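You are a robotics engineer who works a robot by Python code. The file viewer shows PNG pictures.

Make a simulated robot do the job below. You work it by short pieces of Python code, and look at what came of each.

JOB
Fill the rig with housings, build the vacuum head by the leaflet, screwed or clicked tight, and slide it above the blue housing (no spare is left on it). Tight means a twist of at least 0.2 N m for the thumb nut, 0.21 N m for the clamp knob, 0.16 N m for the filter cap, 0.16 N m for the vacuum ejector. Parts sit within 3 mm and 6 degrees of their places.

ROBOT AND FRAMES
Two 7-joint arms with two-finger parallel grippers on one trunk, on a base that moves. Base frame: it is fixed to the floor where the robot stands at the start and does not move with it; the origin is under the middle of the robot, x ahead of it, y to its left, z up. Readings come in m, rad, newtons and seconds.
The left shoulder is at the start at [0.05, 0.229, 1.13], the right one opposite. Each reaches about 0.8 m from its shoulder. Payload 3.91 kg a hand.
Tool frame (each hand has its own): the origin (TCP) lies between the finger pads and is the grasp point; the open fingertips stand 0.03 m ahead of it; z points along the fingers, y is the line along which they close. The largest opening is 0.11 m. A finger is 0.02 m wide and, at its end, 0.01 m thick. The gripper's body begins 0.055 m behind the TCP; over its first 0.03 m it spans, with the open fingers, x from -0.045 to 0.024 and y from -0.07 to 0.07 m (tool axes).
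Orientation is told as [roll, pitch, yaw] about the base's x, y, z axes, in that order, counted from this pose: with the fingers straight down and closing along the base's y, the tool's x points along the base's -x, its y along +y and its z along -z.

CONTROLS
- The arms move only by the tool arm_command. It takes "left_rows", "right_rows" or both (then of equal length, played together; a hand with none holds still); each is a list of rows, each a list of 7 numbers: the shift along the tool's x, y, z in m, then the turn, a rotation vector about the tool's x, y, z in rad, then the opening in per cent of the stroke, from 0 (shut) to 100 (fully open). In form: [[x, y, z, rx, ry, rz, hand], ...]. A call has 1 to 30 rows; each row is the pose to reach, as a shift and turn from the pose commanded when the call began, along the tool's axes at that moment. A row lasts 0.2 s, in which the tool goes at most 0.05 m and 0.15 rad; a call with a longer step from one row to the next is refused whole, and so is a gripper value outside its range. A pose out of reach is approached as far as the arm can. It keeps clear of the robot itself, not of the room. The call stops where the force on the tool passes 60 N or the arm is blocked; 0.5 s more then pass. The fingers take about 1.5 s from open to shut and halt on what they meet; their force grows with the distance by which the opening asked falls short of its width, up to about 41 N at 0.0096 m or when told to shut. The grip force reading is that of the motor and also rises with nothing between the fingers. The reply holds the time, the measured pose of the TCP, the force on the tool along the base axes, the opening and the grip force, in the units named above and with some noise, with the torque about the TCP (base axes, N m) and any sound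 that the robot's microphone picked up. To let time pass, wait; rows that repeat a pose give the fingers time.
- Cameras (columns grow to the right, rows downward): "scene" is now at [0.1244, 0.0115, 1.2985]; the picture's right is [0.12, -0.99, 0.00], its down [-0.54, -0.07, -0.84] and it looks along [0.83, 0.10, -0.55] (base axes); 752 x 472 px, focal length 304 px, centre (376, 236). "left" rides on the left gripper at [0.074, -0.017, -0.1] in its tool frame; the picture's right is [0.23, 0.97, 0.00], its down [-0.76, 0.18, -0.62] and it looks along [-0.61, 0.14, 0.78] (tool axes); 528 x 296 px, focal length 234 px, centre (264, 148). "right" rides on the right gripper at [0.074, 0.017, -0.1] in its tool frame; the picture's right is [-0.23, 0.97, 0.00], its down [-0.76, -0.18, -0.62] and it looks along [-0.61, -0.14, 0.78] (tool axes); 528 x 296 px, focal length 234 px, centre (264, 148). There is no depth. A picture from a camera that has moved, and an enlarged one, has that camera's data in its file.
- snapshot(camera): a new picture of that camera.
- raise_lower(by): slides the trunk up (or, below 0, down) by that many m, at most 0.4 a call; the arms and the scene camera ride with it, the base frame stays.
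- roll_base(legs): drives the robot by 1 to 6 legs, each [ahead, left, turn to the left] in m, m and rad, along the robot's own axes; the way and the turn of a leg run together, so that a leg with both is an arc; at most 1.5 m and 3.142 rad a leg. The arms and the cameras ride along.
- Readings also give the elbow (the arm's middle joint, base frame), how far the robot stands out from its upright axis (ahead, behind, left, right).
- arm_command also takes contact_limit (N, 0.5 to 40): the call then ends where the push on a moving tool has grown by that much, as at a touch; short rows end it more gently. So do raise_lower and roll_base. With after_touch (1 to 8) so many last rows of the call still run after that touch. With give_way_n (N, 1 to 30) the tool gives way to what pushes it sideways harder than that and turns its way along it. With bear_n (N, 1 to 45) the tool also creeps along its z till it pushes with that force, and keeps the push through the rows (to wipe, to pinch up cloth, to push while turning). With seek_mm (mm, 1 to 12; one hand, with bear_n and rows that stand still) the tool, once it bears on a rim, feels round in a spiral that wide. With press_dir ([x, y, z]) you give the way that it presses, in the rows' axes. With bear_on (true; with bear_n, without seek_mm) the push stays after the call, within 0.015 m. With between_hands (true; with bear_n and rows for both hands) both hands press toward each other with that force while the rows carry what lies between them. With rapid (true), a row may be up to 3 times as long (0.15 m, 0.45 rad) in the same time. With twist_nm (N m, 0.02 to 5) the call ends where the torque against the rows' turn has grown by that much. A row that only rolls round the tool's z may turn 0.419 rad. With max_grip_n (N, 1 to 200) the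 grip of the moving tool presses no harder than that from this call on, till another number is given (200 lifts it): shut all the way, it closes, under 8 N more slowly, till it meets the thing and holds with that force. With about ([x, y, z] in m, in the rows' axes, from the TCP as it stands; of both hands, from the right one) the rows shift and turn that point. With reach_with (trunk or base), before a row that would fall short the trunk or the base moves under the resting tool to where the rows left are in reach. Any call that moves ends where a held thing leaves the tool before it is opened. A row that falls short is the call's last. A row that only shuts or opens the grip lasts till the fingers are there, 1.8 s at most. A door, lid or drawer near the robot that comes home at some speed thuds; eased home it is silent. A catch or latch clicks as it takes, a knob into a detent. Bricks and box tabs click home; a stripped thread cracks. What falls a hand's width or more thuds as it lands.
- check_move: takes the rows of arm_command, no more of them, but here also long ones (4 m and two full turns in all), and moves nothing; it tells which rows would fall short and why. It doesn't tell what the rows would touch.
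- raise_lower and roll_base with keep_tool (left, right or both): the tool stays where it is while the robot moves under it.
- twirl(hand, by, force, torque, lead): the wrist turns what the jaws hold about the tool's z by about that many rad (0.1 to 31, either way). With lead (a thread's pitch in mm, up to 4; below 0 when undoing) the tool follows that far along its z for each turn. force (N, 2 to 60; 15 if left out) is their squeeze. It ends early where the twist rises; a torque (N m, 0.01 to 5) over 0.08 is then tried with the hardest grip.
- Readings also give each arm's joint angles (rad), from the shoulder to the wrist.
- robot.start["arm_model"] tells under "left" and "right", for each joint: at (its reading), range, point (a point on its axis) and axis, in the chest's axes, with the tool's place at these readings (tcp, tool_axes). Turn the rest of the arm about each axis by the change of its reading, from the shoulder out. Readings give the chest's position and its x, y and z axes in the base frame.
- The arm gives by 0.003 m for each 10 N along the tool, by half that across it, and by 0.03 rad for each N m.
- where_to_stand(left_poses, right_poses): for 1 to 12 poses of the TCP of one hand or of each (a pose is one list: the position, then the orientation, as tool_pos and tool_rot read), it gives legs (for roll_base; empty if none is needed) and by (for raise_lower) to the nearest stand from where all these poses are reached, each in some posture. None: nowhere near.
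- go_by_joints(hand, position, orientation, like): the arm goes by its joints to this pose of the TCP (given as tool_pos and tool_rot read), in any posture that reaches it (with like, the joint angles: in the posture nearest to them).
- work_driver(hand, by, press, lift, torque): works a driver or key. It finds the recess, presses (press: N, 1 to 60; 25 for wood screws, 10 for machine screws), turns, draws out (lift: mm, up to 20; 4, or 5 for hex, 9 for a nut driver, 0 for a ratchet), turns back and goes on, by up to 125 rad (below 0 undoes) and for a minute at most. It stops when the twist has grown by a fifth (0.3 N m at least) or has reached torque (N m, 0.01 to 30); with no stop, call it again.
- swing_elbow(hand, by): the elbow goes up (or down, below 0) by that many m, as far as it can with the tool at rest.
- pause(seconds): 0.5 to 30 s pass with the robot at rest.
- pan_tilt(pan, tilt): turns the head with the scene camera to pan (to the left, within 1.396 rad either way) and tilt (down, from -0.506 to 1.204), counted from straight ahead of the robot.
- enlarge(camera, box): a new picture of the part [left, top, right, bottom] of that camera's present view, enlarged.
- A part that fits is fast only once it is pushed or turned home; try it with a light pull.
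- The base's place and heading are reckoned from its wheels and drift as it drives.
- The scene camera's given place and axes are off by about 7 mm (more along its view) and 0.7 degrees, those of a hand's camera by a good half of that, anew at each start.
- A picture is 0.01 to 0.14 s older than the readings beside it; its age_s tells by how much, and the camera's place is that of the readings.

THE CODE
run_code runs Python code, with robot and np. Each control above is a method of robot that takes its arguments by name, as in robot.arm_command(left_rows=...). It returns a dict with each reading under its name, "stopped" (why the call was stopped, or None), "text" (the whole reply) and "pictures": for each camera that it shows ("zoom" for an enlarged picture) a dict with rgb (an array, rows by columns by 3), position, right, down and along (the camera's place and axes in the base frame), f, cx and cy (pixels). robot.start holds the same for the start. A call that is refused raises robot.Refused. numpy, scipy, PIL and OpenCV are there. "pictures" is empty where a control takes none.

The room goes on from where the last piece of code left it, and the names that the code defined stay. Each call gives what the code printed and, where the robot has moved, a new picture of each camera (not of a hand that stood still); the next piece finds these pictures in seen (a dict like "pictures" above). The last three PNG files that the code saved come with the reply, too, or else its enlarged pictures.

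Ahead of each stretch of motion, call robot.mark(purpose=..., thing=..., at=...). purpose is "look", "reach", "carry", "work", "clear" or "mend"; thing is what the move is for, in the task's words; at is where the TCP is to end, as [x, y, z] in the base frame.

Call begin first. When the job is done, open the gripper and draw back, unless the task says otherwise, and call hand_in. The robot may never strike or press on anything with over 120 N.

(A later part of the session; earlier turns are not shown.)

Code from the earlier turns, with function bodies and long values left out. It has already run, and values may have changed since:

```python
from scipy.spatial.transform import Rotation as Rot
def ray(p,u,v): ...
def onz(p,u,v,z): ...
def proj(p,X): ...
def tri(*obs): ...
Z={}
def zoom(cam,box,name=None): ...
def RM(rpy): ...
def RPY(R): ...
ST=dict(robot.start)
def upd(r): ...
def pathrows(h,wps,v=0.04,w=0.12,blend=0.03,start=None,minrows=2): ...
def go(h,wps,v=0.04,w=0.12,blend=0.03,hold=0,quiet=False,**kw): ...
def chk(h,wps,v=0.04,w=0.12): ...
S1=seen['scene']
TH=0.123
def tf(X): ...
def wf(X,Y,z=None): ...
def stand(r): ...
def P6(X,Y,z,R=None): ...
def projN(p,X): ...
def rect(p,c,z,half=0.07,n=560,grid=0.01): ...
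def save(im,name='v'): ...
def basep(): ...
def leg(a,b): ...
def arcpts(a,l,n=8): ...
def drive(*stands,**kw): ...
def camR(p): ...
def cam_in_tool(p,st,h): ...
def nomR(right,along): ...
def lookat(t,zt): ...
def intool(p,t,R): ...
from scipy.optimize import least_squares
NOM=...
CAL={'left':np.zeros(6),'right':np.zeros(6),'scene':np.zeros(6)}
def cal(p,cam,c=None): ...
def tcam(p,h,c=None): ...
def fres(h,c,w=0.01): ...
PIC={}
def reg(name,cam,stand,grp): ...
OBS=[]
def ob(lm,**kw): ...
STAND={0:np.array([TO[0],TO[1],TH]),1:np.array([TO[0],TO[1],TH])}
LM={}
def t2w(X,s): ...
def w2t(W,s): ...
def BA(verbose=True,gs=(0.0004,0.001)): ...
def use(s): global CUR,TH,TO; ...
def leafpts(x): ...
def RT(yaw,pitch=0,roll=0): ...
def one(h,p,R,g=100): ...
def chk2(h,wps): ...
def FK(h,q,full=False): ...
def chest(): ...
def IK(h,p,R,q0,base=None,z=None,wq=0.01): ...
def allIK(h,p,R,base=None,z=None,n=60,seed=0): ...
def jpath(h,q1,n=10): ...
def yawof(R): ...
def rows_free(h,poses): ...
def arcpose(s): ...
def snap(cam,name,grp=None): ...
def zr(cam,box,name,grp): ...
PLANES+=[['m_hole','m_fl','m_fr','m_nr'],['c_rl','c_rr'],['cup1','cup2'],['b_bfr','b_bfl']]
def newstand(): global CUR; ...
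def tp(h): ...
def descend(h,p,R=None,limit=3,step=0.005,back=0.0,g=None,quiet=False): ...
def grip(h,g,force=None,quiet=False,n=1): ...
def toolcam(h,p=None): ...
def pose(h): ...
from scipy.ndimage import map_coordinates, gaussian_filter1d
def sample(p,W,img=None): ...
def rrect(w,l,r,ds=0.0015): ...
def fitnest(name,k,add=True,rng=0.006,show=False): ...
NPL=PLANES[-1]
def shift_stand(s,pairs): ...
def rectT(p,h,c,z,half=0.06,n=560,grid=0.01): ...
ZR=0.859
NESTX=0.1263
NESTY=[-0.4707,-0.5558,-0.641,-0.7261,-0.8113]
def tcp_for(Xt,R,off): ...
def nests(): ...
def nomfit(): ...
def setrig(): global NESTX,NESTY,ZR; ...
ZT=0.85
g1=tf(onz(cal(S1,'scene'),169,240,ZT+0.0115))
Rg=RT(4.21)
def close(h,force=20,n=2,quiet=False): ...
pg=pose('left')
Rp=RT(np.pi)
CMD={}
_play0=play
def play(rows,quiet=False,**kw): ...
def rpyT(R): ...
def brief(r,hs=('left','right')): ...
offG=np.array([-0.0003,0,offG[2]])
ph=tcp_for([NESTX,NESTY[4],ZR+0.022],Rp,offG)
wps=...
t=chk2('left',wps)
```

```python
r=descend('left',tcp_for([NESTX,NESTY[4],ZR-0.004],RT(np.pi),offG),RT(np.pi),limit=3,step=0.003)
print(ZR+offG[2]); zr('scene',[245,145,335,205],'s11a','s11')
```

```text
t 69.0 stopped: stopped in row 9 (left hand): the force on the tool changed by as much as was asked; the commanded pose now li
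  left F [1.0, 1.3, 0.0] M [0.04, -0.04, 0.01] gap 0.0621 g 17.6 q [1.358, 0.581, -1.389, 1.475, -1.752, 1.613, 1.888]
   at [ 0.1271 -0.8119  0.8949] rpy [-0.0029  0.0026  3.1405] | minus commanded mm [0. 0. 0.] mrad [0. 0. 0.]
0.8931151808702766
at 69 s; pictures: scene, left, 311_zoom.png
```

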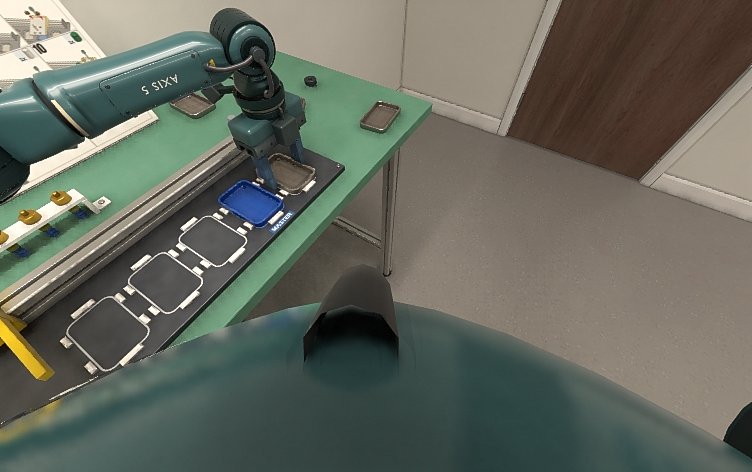

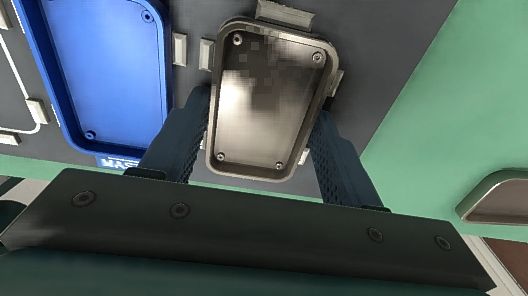

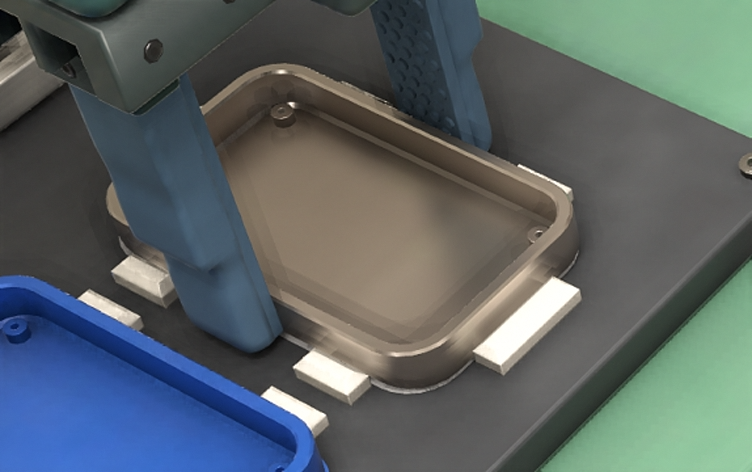

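```python
robot.mark(purpose='clear',thing='grey housing',at=[float(x) for x in wf(0.244,-0.56,1.07)])
def release(h,g,up=0.03,quiet=True):
    return play({h:[[0,0,0,0,0,0,g],[0,0,-up*0.25,0,0,0,g],[0,0,-up,0,0,0,g]]},quiet)
r=play({'left':[[0,0,0,0,0,0,65.]]},True)
p=pose('left')[0]
r=go('left',[(p+[0,0,0.05],None),(wf(0.17,-0.72,1.02),RT(2.9)),(wf(0.244,-0.56,1.07),RT(2.2),50)],v=0.04)
zr('scene',[205,140,335,235],'s12a','s12'); save(Z['s12a']['rgb'])
robot.mark(purpose='reach',thing='grey housing',at=[float(x) for x in wf(0.26,-0.968,0.882)])
r=drive((-0.16,-0.62,0.0)); newstand(); CMD.clear(); pose('left'); pose('right')
```

```text
t 72.7 stopped: 
  left F [-0.5, 1.1, 0.5] M [0.02, -0.02, 0.04] gap 0.0554 g 0.0 q [1.578, 1.372, -1.14, 1.913, -1.41, 1.979, 0.651]
   at [ 0.2439 -0.5606  1.0684] rpy [-0.0055  0.0024  2.2002] | minus commanded mm [-0.2 -0.6 -1.5] mrad [-5.3  2.2  0.2]
t 75.8 stopped: 
  left F [-0.8, 0.6, 0.1] M [0.03, -0.01, 0.01] gap 0.0554 g 0.0 q [1.578, 1.372, -1.14, 1.911, -1.412, 1.979, 0.651]
  right F [-0.1, -0.4, 0.4] M [0.01, -0.01, -0.03] gap 0.1101 g 0.0 q [1.923, 1.454, -1.45, 1.772, -1.426, 2.025, -2.908]
base [-0.1594 -0.6252  0.0298] [0.469, 0.295, 0.593, 0.591]
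at 76 s; pictures: scene, right, left, v_025.png
```

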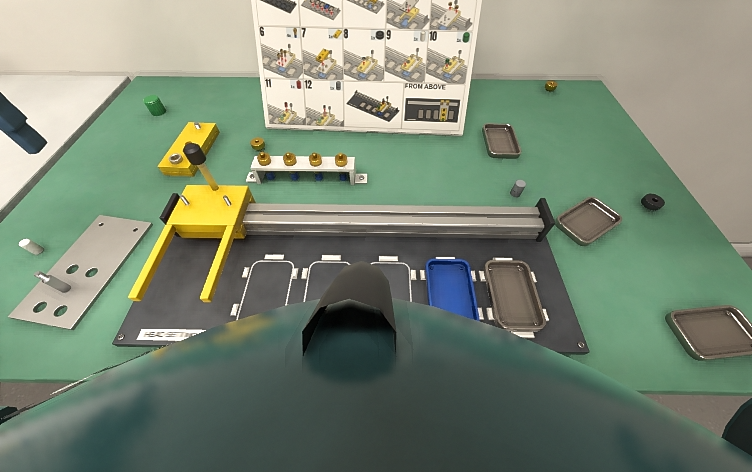

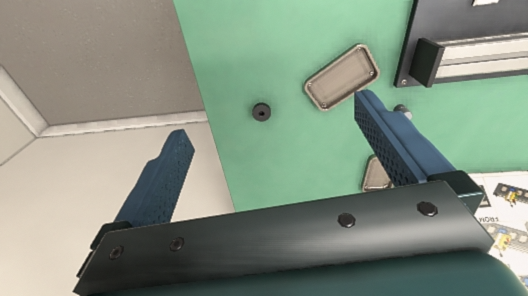

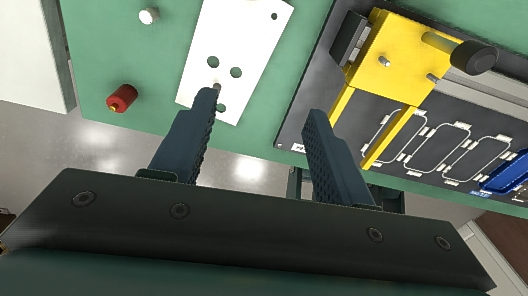

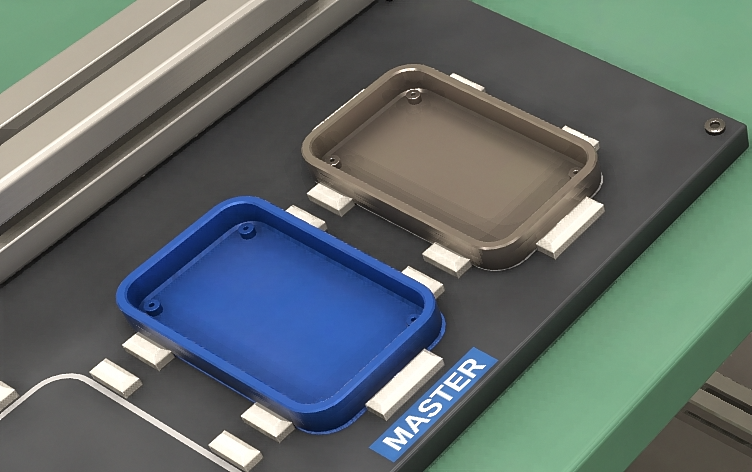

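```python
snap('scene','S13','s13'); snap('left','l16','l16'); snap('right','r16','r16')
a=zr('scene',[0,200,200,340],'s13a','s13'); b=zr('scene',[105,130,345,350],'s13b','s13'); c=zr('scene',[480,160,720,360],'s13c','s13')
save(a['rgb']);save(b['rgb']);save(c['rgb'])
```

```text
at 76 s; pictures: v_026.png, v_027.png, v_028.png
```

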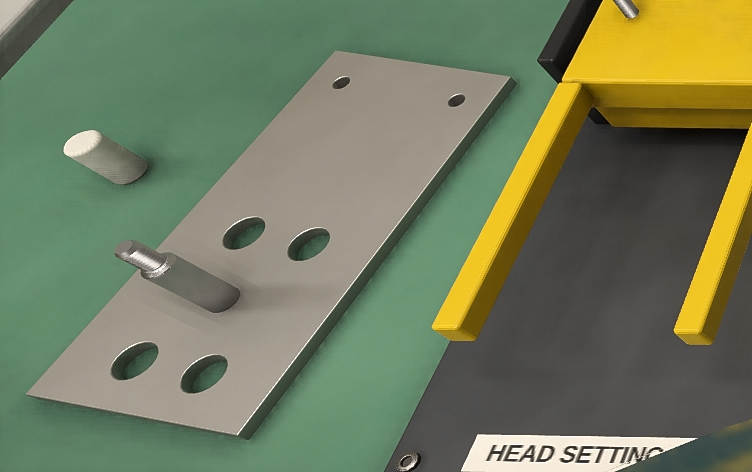

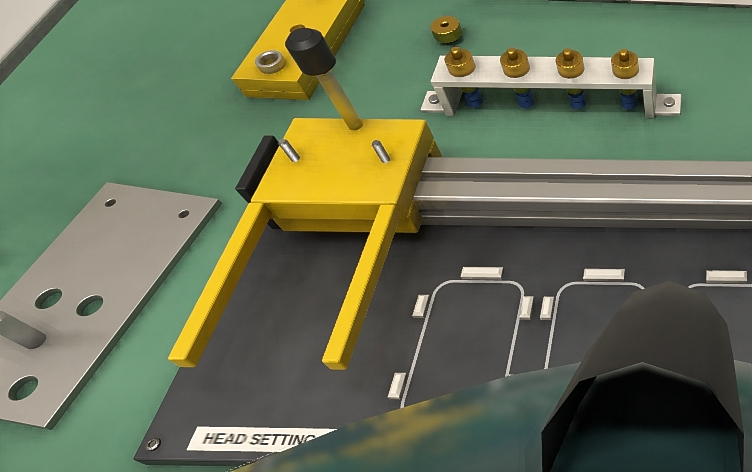

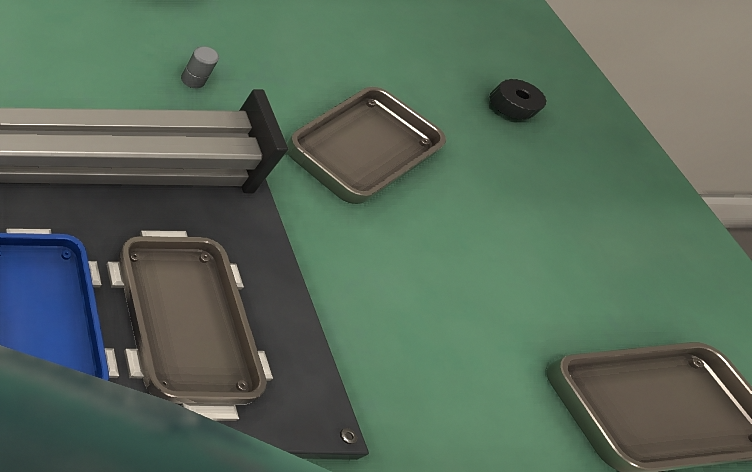

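```python
a=zr('left',[95,0,305,130],'l16a','l16'); b=zr('left',[320,0,510,110],'l16b','l16'); c=zr('left',[340,90,528,200],'l16c','l16'); d=zr('right',[235,20,455,140],'r16a','r16')
save(np.vstack([np.hstack([a['rgb'],b['rgb']]),np.hstack([c['rgb'],d['rgb']])]))
a=zr('scene',[255,20,480,135],'s13leaf','s13'); save(a['rgb'])
```

```text
at 76 s; pictures: v_029.png, v_030.png
```

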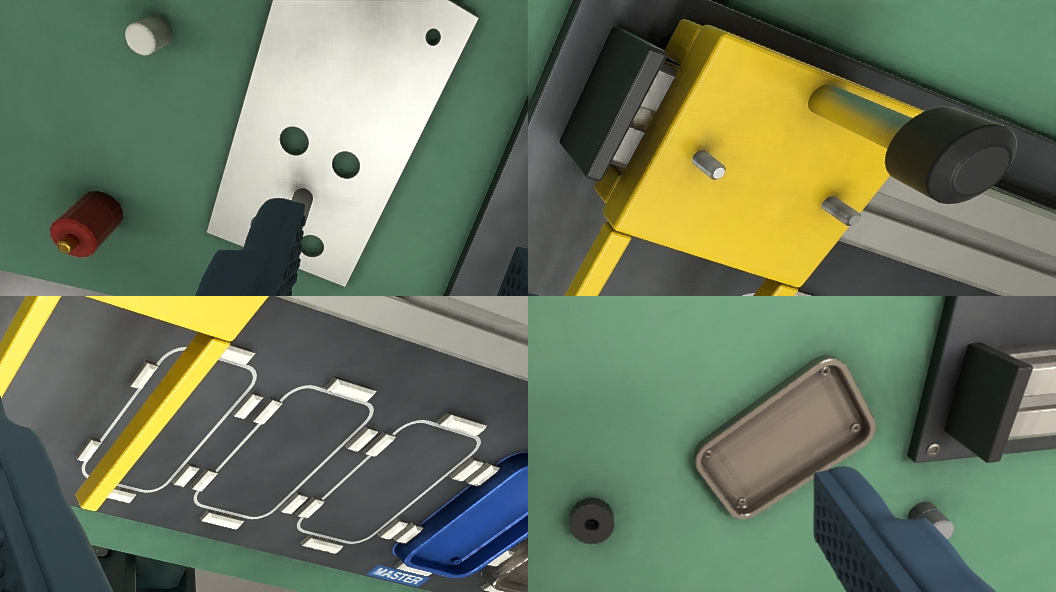

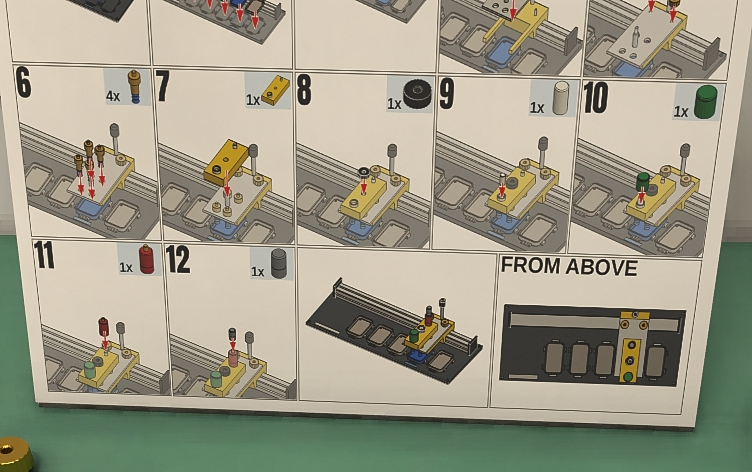

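```python
ob('scrNL',s13a=(408,461),s13b=(153,444)); ob('scrNR',s13c=(348,436)); ob('rigNR',s13c=(369,454)); ob('knob',s13c=(522,94),r16a=(63,228)); ob('sil',s13c=(206,54))
ob('p_h1',s13a=(341,82,1));ob('p_h2',s13a=(456,100,1),l16a=(433,36.5,1));ob('p_c1',s13a=(134,360,1));ob('p_c2',s13a=(204,373,1)); ob('p_c3',s13a=(243.5,232.5,1),l16a=(294,141,1)); ob('p_c4',s13a=(308.5,244,1),l16a=(346,164.5,1))
ob('p_nl',s13a=(26,395),l16a=(207,232));ob('p_nr',s13a=(241,436),l16a=(346,287));ob('p_fr',s13a=(513,76),l16a=(479,18));ob('p_fl',s13a=(335,51)); ob('p_stud',s13a=(126,247))
ob('filt',s13a=(82,142.5),l16a=(140,38)); ob('ej',l16a=(64,247))
ob('c_stL',s13b=(283,143),l16b=(190,172.5,1)); ob('c_stR',s13b=(376,144),l16b=(326,218.5,1),s1M=(404,223)); ob('c_handle',s13b=(302,38,2),l16b=(455,168,2))
ob('c_rl',s13b=(294,119,2),l16b=(185,29,3)); ob('c_rr',s13b=(428,120,2)); ob('nut1',s13b=(445,25)); ob('rackscr',s13b=(434,99))
ob('cup1',s13b=(456,50,2)); ob('cup2',s13b=(512,51,2)); ob('cup3',s13b=(568,52,2),s1M=(542,136,2)); ob('cup4',s13b=(624,53,2),s1M=(612,124,2))
ob('scrFR',r16a=(406,153),l3z=(107,10,2))
ob('gB_b1',s13c=(372,102),s2=(501,59),s5=(488,68),r16a=(214,206)); ob('gB_b2',s13c=(425,141),s2=(565,81),s5=(546,91),r16a=(179,158,2))
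PLANES[0].append('scrFR'); PLANES[1]+=['p_c3','p_c4']; PLANES[5]+=['cup3','cup4']; PLANES+=[['c_stL','c_stR'],['gB_b1','gB_b2']]; PLANES.remove(NPL); PLANES.append(NPL)
print(PLANES[5])
Ls,G=BA(False,gs=(0.0002,0.0005)); use(CUR); setrig()
for k in [0,1,2]: fitnest('l16c',k)
fitnest('s13b',0)
Ls,G=BA(gs=(0.0002,0.0005)); use(CUR); setrig()
for l in LM:
    if l[0] not in 'ngbt' or l=='nut1' or l[:2]=='gB': print(l,LM[l],Ls[l])
print(nests(),basep())
zr('scene',[640,290,752,370],'s13d','s13'); zr('scene',[465,112,545,168],'s13e','s13')
zr_=ZT+0.0115
save(np.hstack([rect(cal(Z['s13c'],'scene'),(0.26,-0.968),zr_),rect(cal(Z['r16a'],'right'),(0.26,-0.968),zr_)]))
save(np.hstack([rect(cal(Z['s13d'],'scene'),(0.08,-1.06),zr_),rect(cal(Z['s13e'],'scene'),(0.47,-0.872),zr_)]))
```

```text
['c_rl', 'c_rr', 'cup3', 'cup4']
  outlier c_rl l16b [3.1806 1.1572]
  outlier c_handle l4a [0.9379 3.1227]
l16c nest 1 n 134 centre [ 0.1255 -0.4707] lin [ 0.0107  0.0009 -0.0017  0.0062] rms 0.10
l16c nest 2 n 154 centre [ 0.1255 -0.5557] lin [ 0.0119  0.002  -0.0019  0.0064] rms 0.10
l16c nest 3 n 153 centre [ 0.1255 -0.6406] lin [ 0.0121  0.0039 -0.0029  0.0066] rms 0.09
s13b nest 1 n 126 centre [ 0.126  -0.4711] lin [ 0.0104 -0.0004  0.0003  0.0067] rms 0.09
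  outlier c_rl l16b [3.1344 1.1794]
  outlier c_handle l4a [0.9738 3.1234]
cost 78.14955770091422 w 0.009650105355379197
scene [ 0.0045  0.0045  0.01   -0.0052 -0.0054 -0.0097] +- [0.0005 0.0006 0.0004 0.0009 0.0008 0.0006]
left [ 0.0002 -0.0002  0.0046  0.0011  0.0035  0.0129] +- [0.0002 0.0002 0.0003 0.001  0.0007 0.0007]
right [-0.0031 -0.0057 -0.0042  0.0027  0.0033  0.0069] +- [0.0006 0.0006 0.0003 0.0034 0.0036 0.0019]
stand 0 [0.4977 0.3491 0.1452] [0.0008 0.0006 0.0016]
stand 1 [0.5155 0.3379 0.0975] [0.0009 0.0007 0.0013]
stand 2 [0.5174 0.3377 0.095 ] [0.001  0.0007 0.0015]
stand 3 [0.5081 0.3407 0.1117] [0.0009 0.0007 0.0014]
stand 4 [0.4975 0.3426 0.1336] [0.0008 0.0006 0.0013]
ej [ 0.0799 -0.0634  0.8976] [0.0009 0.0008 0.0009]
filt [ 0.1936 -0.0948  0.8735] [0.0007 0.0007 0.0008]
knob [ 0.306  -1.0974  0.8641] [0.0013 0.0014 0.0011]
p_c1 [ 0.1007 -0.1622  0.8544] [0.0007 0.0006 0.0005]
p_c2 [ 0.0958 -0.1939  0.8543] [0.0006 0.0006 0.0005]
p_fl [ 0.2626 -0.156   0.8543] [0.0009 0.0008 0.0005]
p_fr [ 0.2483 -0.2508  0.8543] [0.0007 0.0006 0.0005]
p_h1 [ 0.2433 -0.1695  0.8543] [0.0008 0.0007 0.0005]
p_h2 [ 0.2335 -0.2308  0.8544] [0.0006 0.0006 0.0005]
p_nl [ 0.0856 -0.1287  0.8543] [0.0007 0.0006 0.0005]
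p_nr [ 0.0711 -0.2233  0.8543] [0.0006 0.0006 0.0005]
p_stud [ 0.1282 -0.183   0.9007] [0.0008 0.0008 0.0008]
rigNR [ 0.0514 -0.8901  0.8599] [0.0008 0.0012 0.0011]
scrFL [ 0.2767 -0.2999  0.8618] [0.0013 0.0007 0.0007]
scrNL [ 0.06   -0.3     0.8618] [0.0001 0.0001 0.0007]
scrNR [ 0.06   -0.8818  0.8618] [0.0001 0.001  0.0007]
sil [ 0.3285 -0.8702  0.8758] [0.0011 0.001  0.001 ]
c_handle [ 0.2696 -0.3763  0.9922] [0.0006 0.0008 0.0006]
c_rl [ 0.2769 -0.3282  0.9125] [0.0008 0.0009 0.0007]
c_rr [ 0.2779 -0.4249  0.9125] [0.0009 0.0009 0.0007]
c_stL [ 0.2378 -0.3453  0.9313] [0.0005 0.0006 0.0005]
cup1 [ 0.3618 -0.4242  0.9075] [0.0008 0.0009 0.0007]
cup2 [ 0.3612 -0.4684  0.9075] [0.0009 0.001  0.0007]
m_fl [ 0.5022 -0.226   0.8701] [0.0011 0.0009 0.0008]
m_fr [ 0.4992 -0.2836  0.8701] [0.0009 0.0009 0.0008]
m_hole [ 0.4328 -0.2514  0.8701] [0.0008 0.0008 0.0008]
m_nr [ 0.3637 -0.277   0.8701] [0.0009 0.001  0.0009]
m_stud [ 0.4825 -0.254   0.8795] [0.0012 0.0009 0.0014]
nut1 [ 0.4494 -0.3801  0.8639] [0.0007 0.0009 0.0009]
rackscr [ 0.3617 -0.3895  0.8538] [0.0007 0.0009 0.0011]
c_stR [ 0.2379 -0.4073  0.9313] [0.0005 0.0007 0.0005]
cup3 [ 0.3536 -0.513   0.9125] [0.0022 0.0014 0.0007]
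cup4 [ 0.3534 -0.5575  0.9125] [0.0021 0.0014 0.0007]
gB_b1 [ 0.3063 -0.996   0.8513] [0.0011 0.0012 0.0009]
gB_b2 [ 0.2702 -1.0196  0.8512] [0.0011 0.0012 0.0009]
p_c3 [ 0.1599 -0.1717  0.8544] [0.0006 0.0006 0.0005]
p_c4 [ 0.1549 -0.2033  0.8543] [0.0006 0.0006 0.0005]
scrFR [ 0.2773 -0.8824  0.8618] [0.001  0.001  0.0007]
[[ 0.1258 -0.471   0.8605]
 [ 0.1258 -0.5559  0.8605]
 [ 0.1257 -0.6409  0.8605]
 [ 0.1258 -0.726   0.8605]
 [ 0.1257 -0.811   0.8605]] [-0.1633 -0.6247  0.0084]
at 76 s; pictures: v_031.png, v_032.png
```

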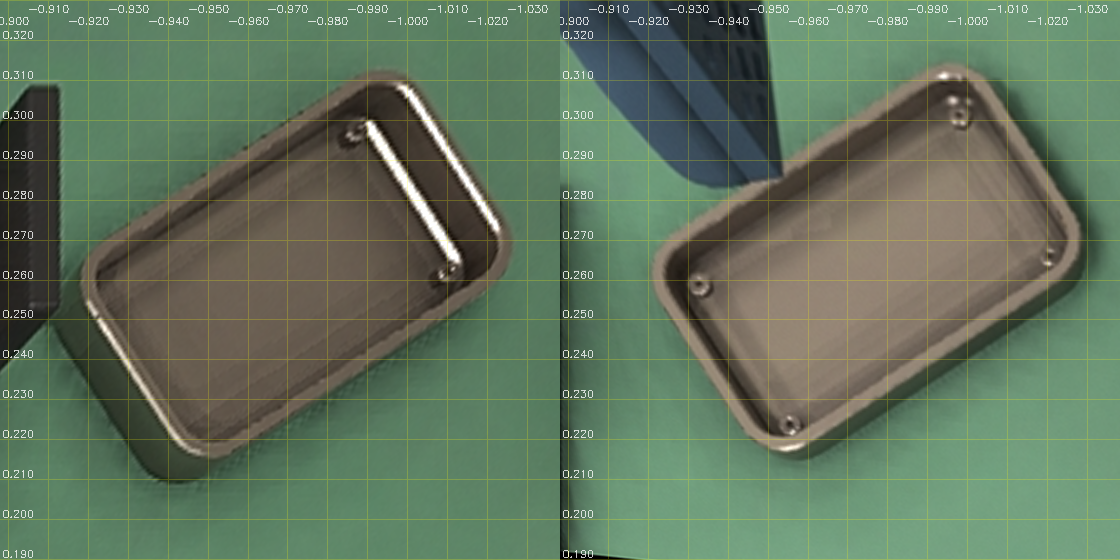

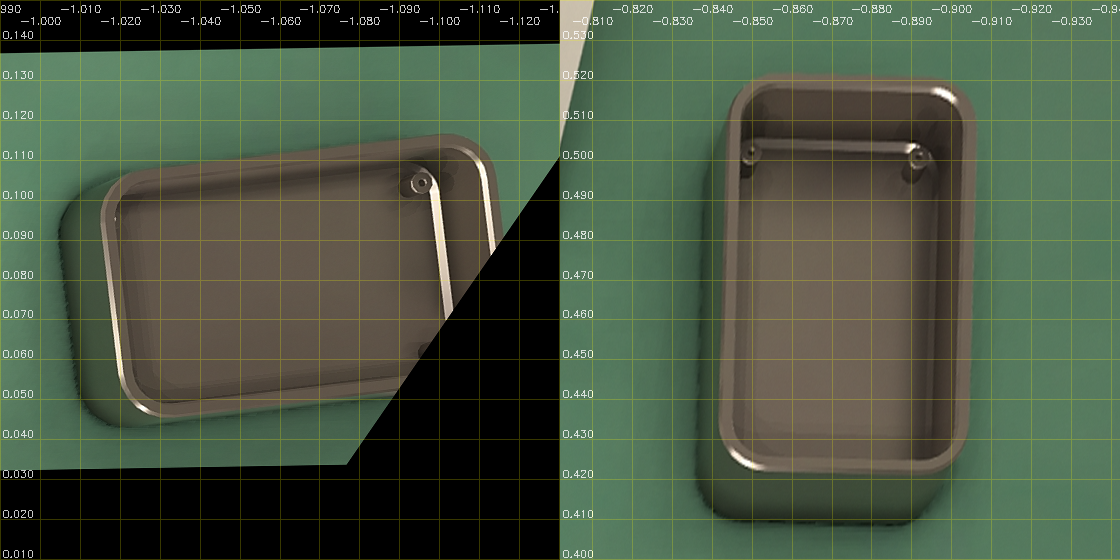

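```python
PLANES[5]=['c_rl','c_rr']; PLANES[6]+=['cup3','cup4']; print(PLANES[6])
OBS[:]=[o for o in OBS if not((o[0]=='c_rl' and o[1]=='l16b') or (o[0]=='c_handle' and o[1]=='l4a'))]
Rg=RT(-1.004); w=(0.239,-0.990)
wps=[(wf(w[0],w[1]-0.005,0.98),Rg,35),(wf(*w,0.92),Rg,28)]
t=chk2('right',wps+[(wf(*w,0.883),Rg),(wf(0.2,-0.9,0.99),RT(-0.7)),(wf(0.126,-0.55,0.97),RT(0)),(wf(0.126,-0.5,0.893),RT(0))]); print(t)
robot.mark(purpose='reach',thing='grey housing',at=[float(x) for x in wf(*w,0.883)])
r=go('right',wps,v=0.035,w=0.13)
snap('right','r17','r17'); zr('right',[200,0,460,170],'r17a','r17')
save(rect(cal(Z['r17a'],'right'),(0.26,-0.968),ZT+0.0115))
```

```text
['cup1', 'cup2', 'cup3', 'cup4']
every row is in reach
t 78.8 stopped: 
  right F [0.4, 0.8, 0.6] M [-0.03, 0.02, 0.01] gap 0.031 g 0.1 q [1.604, 1.33, -1.665, 1.946, -1.588, 1.513, -1.511]
   at [ 0.2406 -0.9895  0.9196] rpy [-0.0027  0.0037 -1.0046] | minus commanded mm [ 1.6  0.5 -0.4] mrad [-2.7  3.7 -0.6]
at 79 s; pictures: scene, right, v_033.png
```

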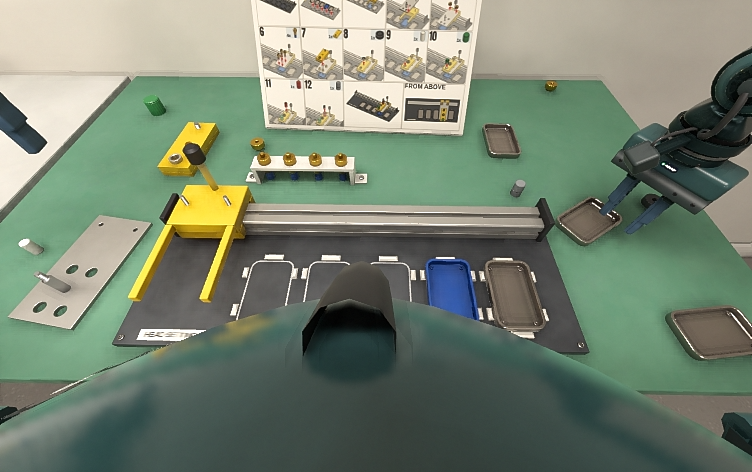

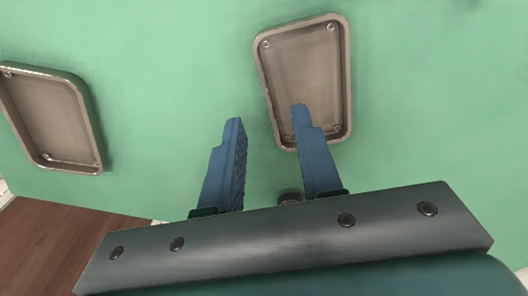

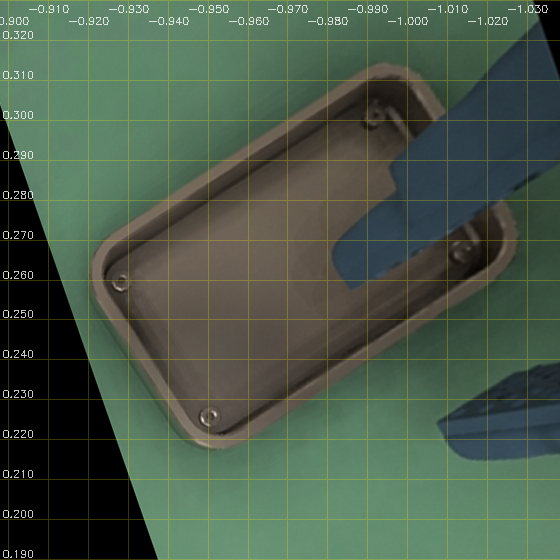

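```python
def obr(lm,name,X,Y,z,sig=0.0003):
    cam,st,g=PIC[name]; p=cal(Z[name],cam); W=t2w(np.array([X,Y,z]),STAND[st]); u,v=projN(p,W)
    OBS[:]=[o for o in OBS if not(o[0]==lm and o[1]==name)]; OBS.append((lm,name,u,v,max(0.3,sig*p['f']/np.linalg.norm(W-p['position']))))
z=ZT+0.0115
obr('gB_b1','r17a',0.3015,-0.992,z,0.0005); obr('gB_b2','r17a',0.267,-1.0135,z,0.0005); obr('gB_b3','r17a',0.2593,-0.928,z); obr('gB_b4','r17a',0.2255,-0.9503,z)
obr('gB_b3','r16a',0.2587,-0.933,z); obr('gB_b4','r16a',0.2237,-0.9555,z); obr('gB_b1','r16a',0.301,-0.998,z,0.0005); obr('gB_b2','r16a',0.2655,-1.0207,z,0.0005)
[pl for pl in PLANES if 'gB_b1' in pl][0].extend(['gB_b3','gB_b4'])
r=go('right',[(wf(0.241,-0.990,0.8835),RT(-1.002),22)],v=0.012,contact_limit=4)
r=close('right',25)
pg=pose('right'); zb=pg[0][2]-ZT
robot.mark(purpose='carry',thing='grey housing',at=[float(x) for x in wf(NESTX,NESTY[0]-0.0295,0.894)])
off=np.array([0,0.0295,zb]); Rp=RT(0); ph=tcp_for([NESTX,NESTY[0],ZR+0.02],Rp,off)
p=pg[0]
wps=[(p+[0,0,0.05],None),(wf(0.20,-0.90,0.985),RT(-0.7)),(wf(0.14,-0.62,0.98),RT(-0.1)),(ph+[0,-0.002,0.04],Rp),(ph,Rp)]
if ST['right_finger_gap']>0.0012:
    r=go('right',wps,v=0.04,w=0.13)
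    snap('right','r18','r18'); zr('right',[230,0,440,190],'r18a','r18'); zr('right',[20,0,260,170],'r18b','r18')
    p,R=pose('right'); n=R.T@(t2w(nests()[0],STAND[CUR])-p); print('nest in tool',n)
    save(np.hstack([rectT(Z['r18a'],'right',(0,0.028),zb-0.0115),rectT(Z['r18'],'right',(0,0.0),n[2],0.1)]))
```

```text
t 80.8 stopped: 
  right F [0.0, -0.6, -0.8] M [0.0, -0.01, -0.03] gap 0.0248 g 0.0 q [1.529, 1.325, -1.696, 1.937, -1.646, 1.417, -1.518]
   at [ 0.24   -0.9914  0.8838] rpy [-0.001  -0.0058 -0.9986] | minus commanded mm [ 0.5 -1.1 -0.1] mrad [-3.7 -2.1  2.7]
t 82.7 stopped: 
  right F [-0.4, 0.2, -0.4] M [0.01, -0.02, 0.02] gap 0.0025 g 24.9 q [1.527, 1.326, -1.693, 1.934, -1.641, 1.414, -1.524]
   at [ 0.2406 -0.9893  0.8847] rpy [ 0.0067 -0.0051 -0.9995] | minus commanded mm [1.1 1.1 0.8] mrad [ 4.  -1.4  1.9]
t 86.5 stopped: 
  right F [-0.1, 0.5, -0.4] M [-0.02, -0.01, -0.02] gap 0.0026 g 25.4 q [1.604, -0.124, -1.674, 1.742, -1.552, 1.464, -1.267]
   at [ 0.1248 -0.5027  0.9113] rpy [-0.0062  0.006  -0.007 ] | minus commanded mm [-0.8 -1.5 -1.4] mrad [-2.2  4.5 -5.1]
nest in tool [-0.001   0.032   0.0505]
at 87 s; pictures: scene, right, v_034.png
```

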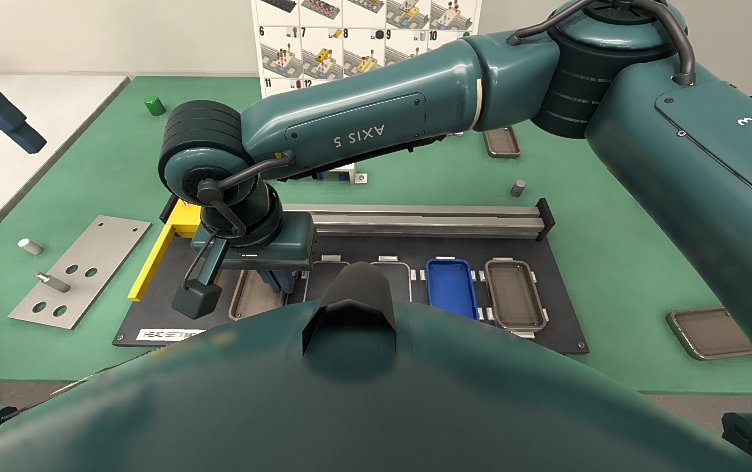

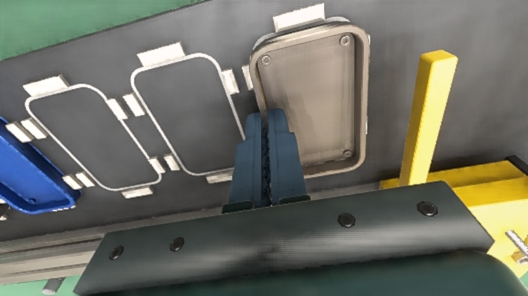

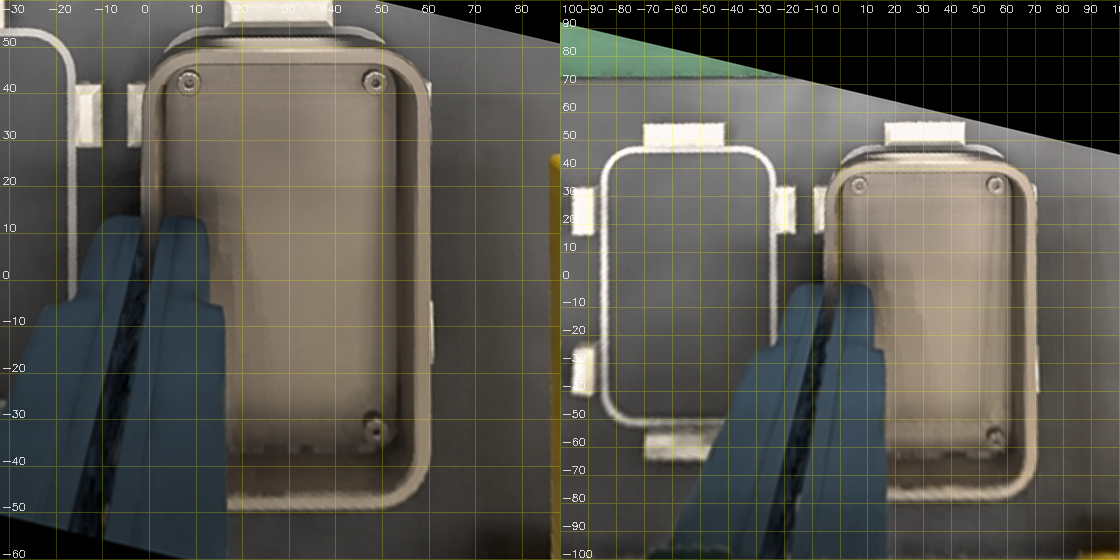

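```python
for k in [1,2]: fitnest('r18b',k)
Ls,G=BA(gs=(0.0002,0.0005)); use(CUR); setrig(); nomfit()
p,R=pose('right'); n=R.T@(t2w(nests()[0],STAND[CUR])-p); print('nest in tool',n)
save(rectT(Z['r18a'],'right',(0,0.028),zb-0.0115))
```

```text
r18b nest 2 n 104 centre [ 0.1294 -0.5574] lin [ 0.0715 -0.0014  0.      0.0068] rms 0.00
r18b nest 3 n 90 centre [ 0.1291 -0.6425] lin [ 0.0662 -0.0035  0.0004  0.0109] rms 0.01
cost 70.56591252728995 w 0.009667557926938141
scene [ 0.0048  0.0038  0.0097 -0.0057 -0.0057 -0.0099] +- [0.0005 0.0006 0.0004 0.0009 0.0007 0.0005]
left [ 0.0002 -0.0002  0.0042  0.0002  0.0037  0.0128] +- [0.0002 0.0002 0.0003 0.0009 0.0007 0.0006]
right [-0.0028 -0.0057 -0.0042  0.0035  0.0015  0.0086] +- [0.0004 0.0003 0.0003 0.002  0.0021 0.0015]
stand 0 [0.4978 0.3491 0.1451] [0.0008 0.0006 0.0015]
stand 1 [0.5159 0.3381 0.097 ] [0.0009 0.0006 0.0013]
stand 2 [0.5176 0.3376 0.095 ] [0.001  0.0007 0.0015]
stand 3 [0.5084 0.3408 0.1115] [0.0009 0.0007 0.0014]
stand 4 [0.4976 0.3422 0.1339] [0.0007 0.0006 0.0012]
left 14 [ 0.0735 -0.0169 -0.1008] [0.0009 0.0006 0.0006] [0.001  0.0003 0.    ] [0.0009 0.0013 0.0005]
right 7 [ 0.0734  0.0173 -0.1007] [0.001  0.0008 0.0007] [ 0.0015 -0.0003  0.0004] [0.0018 0.0011 0.0021]
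nest in tool [-0.0013  0.0317  0.0501]
at 87 s; pictures: v_035.png
```

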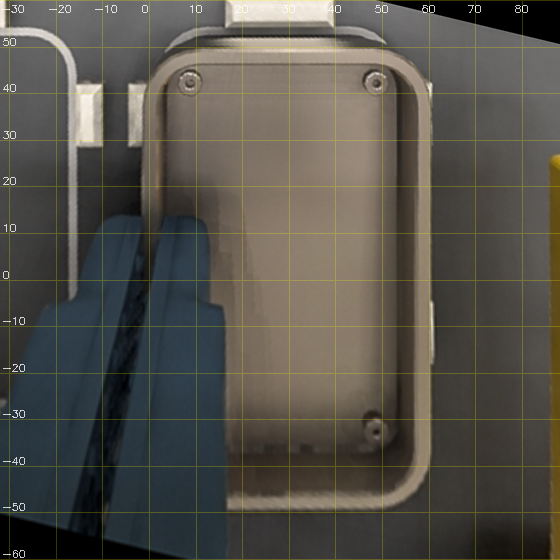

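```python
def fitnest(name,k,add=True,rng=0.005,thr=15):
    cam,st,g=PIC[name]; p=cal(Z[name],cam); blue=False
    w,l,r=(0.0605,0.0965,0.011); A0=np.array([0,0,0.012,0,0,0.007])
    P,N=rrect(w,l,r); c=np.array([NESTX,NESTY[k]]); A=A0.copy()
    J=np.stack([N[:,0],N[:,1],N[:,0]*P[:,0],N[:,0]*P[:,1],N[:,1]*P[:,0],N[:,1]*P[:,1]],1)
    warp=lambda P,A: c+P+A[:2]+P@A[2:].reshape(2,2).T
    for it,R in enumerate([rng,rng/2,0.002,0.0012]):
        hw=0.001; t=np.arange(-R-hw-0.003,R+hw+0.003,0.0001); Q=warp(P,A)[:,None,:]+N[:,None,:]*t[None,:,None]
        rgb,ok=sample(p,t2w(np.concatenate([Q,np.full(Q.shape[:2]+(1,),ZR)],-1),STAND[st]))
        I=gaussian_filter1d(rgb.mean(-1),3,axis=1); o=20
        sc=2*I-np.roll(I,13,1)-np.roll(I,-13,1); ctr=np.minimum(I-np.roll(I,o,1),I-np.roll(I,-o,1)); asym=np.abs(np.roll(I,o,1)-np.roll(I,-o,1))
        sc=gaussian_filter1d(sc,4,axis=1); sc[:,np.abs(t)>R]=-1e9; j=sc.argmax(1); ii=np.arange(len(P))
        good=ok.all(1)&(ctr[ii,j]>thr)&(asym[ii,j]<0.6*ctr[ii,j])&(np.abs(t[j])<R-1e-4)
        if good.sum()<25: return None
        d=t[j][good]; Jg=J[good]
        s=least_squares(lambda a:np.r_[(Jg@a-d)/0.0002,(A+a-A0)[2:]/0.01],np.zeros(6),loss='soft_l1',x_scale=[1e-3]*2+[1e-2]*4); A=A+s.x
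    ends=[int((good&(N[:,0]>0.7)).sum()),int((good&(N[:,0]<-0.7)).sum()),int((good&(N[:,1]>0.7)).sum()),int((good&(N[:,1]<-0.7)).sum())]
    for nm,(sx,sy) in dict(fl=(1,1),nl=(-1,1),nr=(-1,-1),fr=(1,-1)).items():
        q=np.array([sx*0.04,sy*0.025]); X=warp(q,A); W=t2w(np.r_[X,ZR],STAND[st]); u,v=projN(p,W); sc=p['f']/np.linalg.norm(W-p['position'])
        lm='n%d%s'%(k+1,nm); OBS[:]=[o for o in OBS if not(o[0]==lm and o[1]==name)]
        if add and ends[0 if sx>0 else 1]>=6 and ends[2 if sy>0 else 3]>=10: OBS.append((lm,name,u,v,max(0.3,0.0002*sc)))
    print(name,'nest',k+1,'ends',ends,'centre',c+A[:2],'lin',A[2:],'rms %.2f'%(np.std(s.fun[:-4])*0.2))
for n,ks in [('r18b',[1,2]),('l11a',[1,2]),('l11c',[4]),('l3z',[4]),('l2',[4])]:
    for k in ks: fitnest(n,k)
for h,sg in [('left',-1),('right',1)]: NOM[h]=(np.array([0.0735,sg*0.0171,-0.1007]),NOM[h][1]@Rot.from_rotvec([0.001,0,0]).as_matrix())
Ls,G=BA(gs=(0.0002,0.0005)); use(CUR); setrig(); CMD.clear()
p,R=pose('right'); n=R.T@(t2w(nests()[0],STAND[CUR])-p); print('nest in tool',n,nests()[0])
off=np.array([0.0,0.0295,zb+0.0007])
r=descend('right',tcp_for([NESTX,NESTY[0],ZR-0.004],RT(0),off),RT(0),limit=3,step=0.003)
print(ZR+off[2]); zr('right',[200,0,440,190],'r19a','r19')
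```

```text
r18b nest 2 ends [0, 19, 34, 56] centre [ 0.1262 -0.5568] lin [ 0.0174  0.0014 -0.0029  0.0026] rms 0.08
r18b nest 3 ends [0, 18, 34, 42] centre [ 0.126  -0.6416] lin [ 0.0174  0.0003 -0.0023  0.0072] rms 0.07
l11a nest 2 ends [0, 38, 5, 33] centre [ 0.1256 -0.557 ] lin [ 0.0149 -0.0002 -0.003  -0.0032] rms 0.08
l11a nest 3 ends [2, 33, 50, 40] centre [ 0.1254 -0.6415] lin [0.0118 0.0014 0.0005 0.0047] rms 0.09
l11c nest 5 ends [19, 38, 41, 62] centre [ 0.1254 -0.8117] lin [0.0159 0.0006 0.002  0.0106] rms 0.10
l3z nest 5 ends [16, 4, 42, 0] centre [ 0.1262 -0.8106] lin [ 0.0069 -0.0032 -0.0007 -0.0017] rms 0.08
l2 nest 5 ends [36, 19, 41, 50] centre [ 0.1252 -0.811 ] lin [ 0.0133 -0.0015  0.0018  0.0057] rms 0.09
cost 65.07850037627942 w 0.009652426766330222
scene [ 0.005   0.0042  0.0102 -0.0058 -0.0059 -0.0101] +- [0.0005 0.0005 0.0004 0.0008 0.0007 0.0005]
left [ 0.0002 -0.0011  0.0047 -0.0011  0.0034  0.0126] +- [0.0002 0.0002 0.0002 0.0009 0.0007 0.0006]
right [-0.0029 -0.0065 -0.0039  0.0025  0.0018  0.008 ] +- [0.0003 0.0003 0.0003 0.002  0.0018 0.0013]
stand 0 [0.498  0.349  0.1455] [0.0008 0.0006 0.0015]
stand 1 [0.516  0.3383 0.0969] [0.0009 0.0006 0.0013]
stand 2 [0.5175 0.3377 0.0952] [0.001  0.0007 0.0015]
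stand 3 [0.5084 0.3411 0.1116] [0.0009 0.0006 0.0014]
stand 4 [0.4974 0.3421 0.1341] [0.0007 0.0006 0.0012]
nest in tool [-0.0015  0.0315  0.0504] [ 0.1258 -0.4711  0.8601]
t 88.5 stopped: stopped in row 7 (right hand): the force on the tool changed by as much as was asked; the commanded pose now l
  right F [-0.4, -0.1, -1.0] M [-0.03, 0.0, 0.0] gap 0.0026 g 25.6 q [1.583, -0.127, -1.702, 1.738, -1.587, 1.438, -1.272]
   at [ 0.1256 -0.4994  0.8965] rpy [ 0.001  -0.0035  0.002 ] | minus commanded mm [0. 0. 0.] mrad [0. 0. 0.]
0.8954197169649267
at 89 s; pictures: scene, right, 353_zoom.png
```

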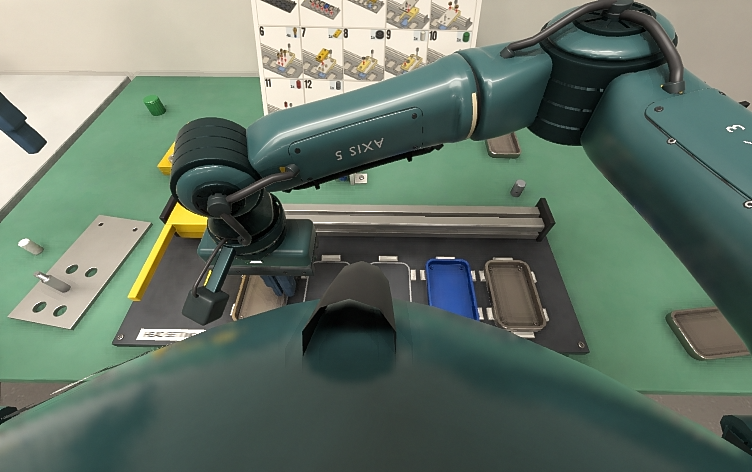

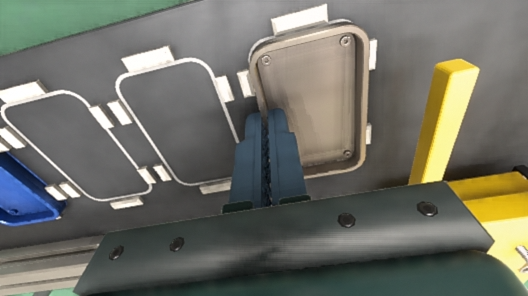

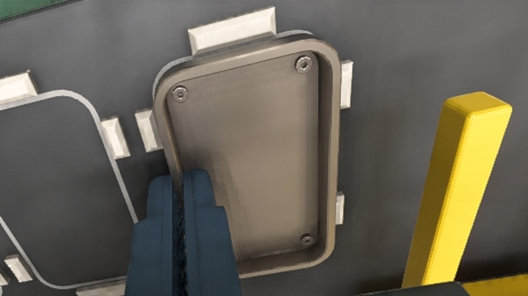

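```python
zr('right',[0,30,260,200],'r19b','r19')
for k in [1,2]: fitnest('r19b',k)
robot.mark(purpose='clear',thing='grey housing',at=[float(x) for x in wf(0.126,-0.5,0.95)])
r=play({'right':[[0,0,0,0,0,0,12.]]},True)
p=pose('right')[0]; Rg=RT(-0.025)
for X in [0.471,0.466,0.462]:
    print(X,chk2('right',[(p+[0,0,0.06],RT(0)),(wf(0.3,-0.82,0.99),Rg),(wf(X-0.01,-0.874,0.93),Rg),(wf(X,-0.874,0.882),Rg)]))
robot.mark(purpose='reach',thing='grey housing',at=[float(x) for x in wf(0.466,-0.874,0.883)])
wps=[(p+[0,0,0.06],None,12),(wf(0.17,-0.60,0.99),None,40),(wf(0.32,-0.84,0.985),Rg,75),(wf(0.44,-0.874,0.95),Rg,75),(wf(0.46,-0.874,0.92),Rg,75)]
r=go('right',wps,v=0.04)
snap('right','r20','r20'); zr('right',[150,0,410,170],'r20a','r20')
save(rect(cal(Z['r20a'],'right'),(0.47,-0.872),ZT+0.0115))
```

```text
r19b nest 2 ends [13, 19, 31, 62] centre [ 0.1254 -0.5551] lin [ 0.0066  0.0004 -0.0012  0.0022] rms 0.08
r19b nest 3 ends [15, 11, 40, 53] centre [ 0.1254 -0.64  ] lin [ 0.0082  0.0013 -0.0006  0.0083] rms 0.09
0.471 every row is in reach
0.466 every row is in reach
0.462 every row is in reach
t 93.2 stopped: 
  right F [-0.3, -0.2, -0.9] M [-0.01, -0.01, -0.01] gap 0.0828 g 0.0 q [1.545, 0.463, -1.576, 0.848, -1.58, 1.541, -2.724]
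   at [ 0.4626 -0.874   0.9213] rpy [-0.0005 -0.0024 -0.0254] | minus commanded mm [2.8 0.3 1.3] mrad [-0.5 -2.4 -0.2]
at 93 s; pictures: scene, right, v_036.png
```

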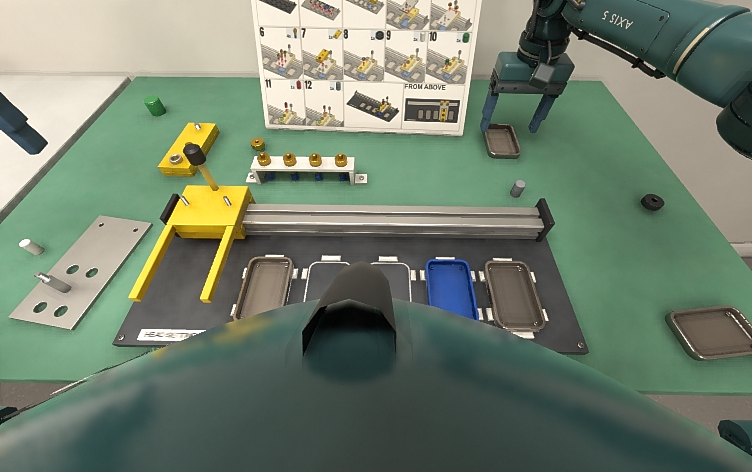

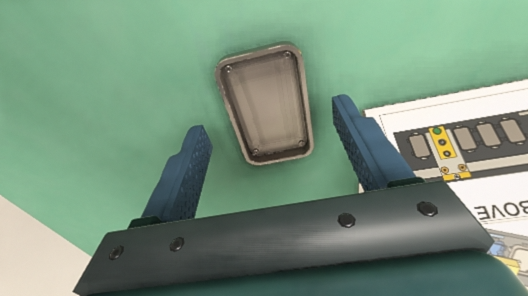

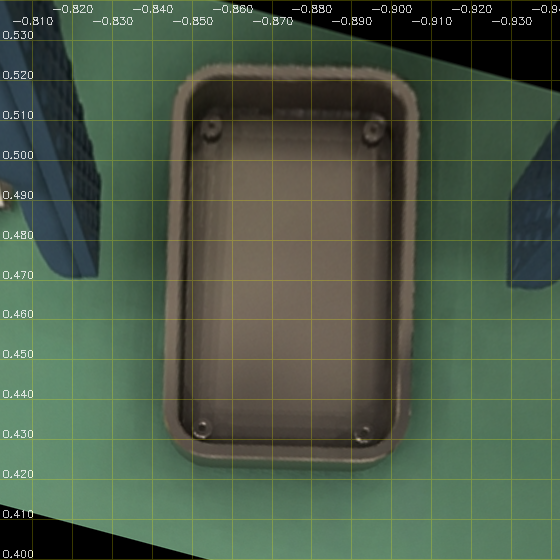

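```python
BA(False,gs=(0.0002,0.0005)); use(CUR); setrig(); print(CAL['right'])
r=go('right',[(wf(0.471,-0.875,0.905),RT(-0.028),72),(wf(0.471,-0.875,0.8825),RT(-0.028),70)],v=0.012,blend=0.004,contact_limit=5)
r=close('right',20); pg=pose('right'); zb=pg[0][2]-ZT
zr('right',[150,10,390,190],'r21a','r21')
robot.mark(purpose='carry',thing='grey housing',at=[float(x) for x in wf(NESTX,NESTY[1],0.894)])
off=np.array([tp('right')[0]-0.4745,0,zb]); Rp=RT(0); ph=tcp_for([NESTX,NESTY[1],ZR+0.022],Rp,off); print(off)
wps=[(pg[0]+[-0.003,0,0.04],None),(wf(0.40,-0.87,0.97),None),(wf(0.25,-0.78,0.985),Rp),(ph+[0.005,-0.01,0.055],Rp),(ph,Rp)]
t=chk2('right',wps); print(t)
if t.startswith('every') and ST['right_finger_gap']>0.055:
    r=go('right',wps,v=0.04)
    snap('right','r22','r22'); zr('right',[150,0,390,190],'r22a','r22')
    p,R=pose('right'); n=R.T@(t2w(nests()[1],STAND[CUR])-p); print('nest in tool',n)
    save(np.hstack([rectT(Z['r22a'],'right',(0,0.0),zb-0.0115),rectT(Z['r22'],'right',(0,0.0),n[2],0.1)]))
```

```text
[-0.0031 -0.0065 -0.0041  0.0024  0.003   0.0081]
t 95.2 stopped: 
  right F [0.8, 0.0, 1.5] M [0.03, 0.0, 0.01] gap 0.0773 g 0.1 q [1.48, 0.407, -1.583, 0.733, -1.592, 1.473, -2.782]
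   at [ 0.4706 -0.8749  0.8814] rpy [ 0.0004  0.0001 -0.0256] | minus commanded mm [2.4 0.4 0.2] mrad [-0.1 -2.3  2.2]
t 96.6 stopped: 
  right F [-0.2, -0.3, 0.1] M [0.0, 0.03, 0.0] gap 0.0626 g 19.1 q [1.48, 0.41, -1.585, 0.744, -1.593, 1.473, -2.777]
   at [ 0.4696 -0.8743  0.8825] rpy [-0.0001 -0.0022 -0.0242] | minus commanded mm [1.4 1.  1.3] mrad [-0.6 -4.6  3.6]
[-0.0049  0.      0.0325]
Traceback (most recent call last):
  File "code56", line 9, in <module>
    t=chk2('right',wps); print(t)
  File "code23", line 17, in chk2
    return robot.check_move(**{h+'_rows':[one(h,*w[:2]) for w in wps]})['text']
                                          ~~~^^^^^^^^^^
  File "code23", line 15, in one
    p0,Q0=pose(h); return [float(x) for x in list(Q0.T@(np.array(p)-p0))+list(Rot.from_matrix(Q0.T@R).as_rotvec())+[g]]
                                                                                              ~~~~^~
ValueError: matmul: Input operand 1 does not have enough dimensions (has 0, gufunc core with signature (n?,k),(k,m?)->(n?,m?) requires 1)
at 97 s; pictures: scene, right, 370_zoom.png
```

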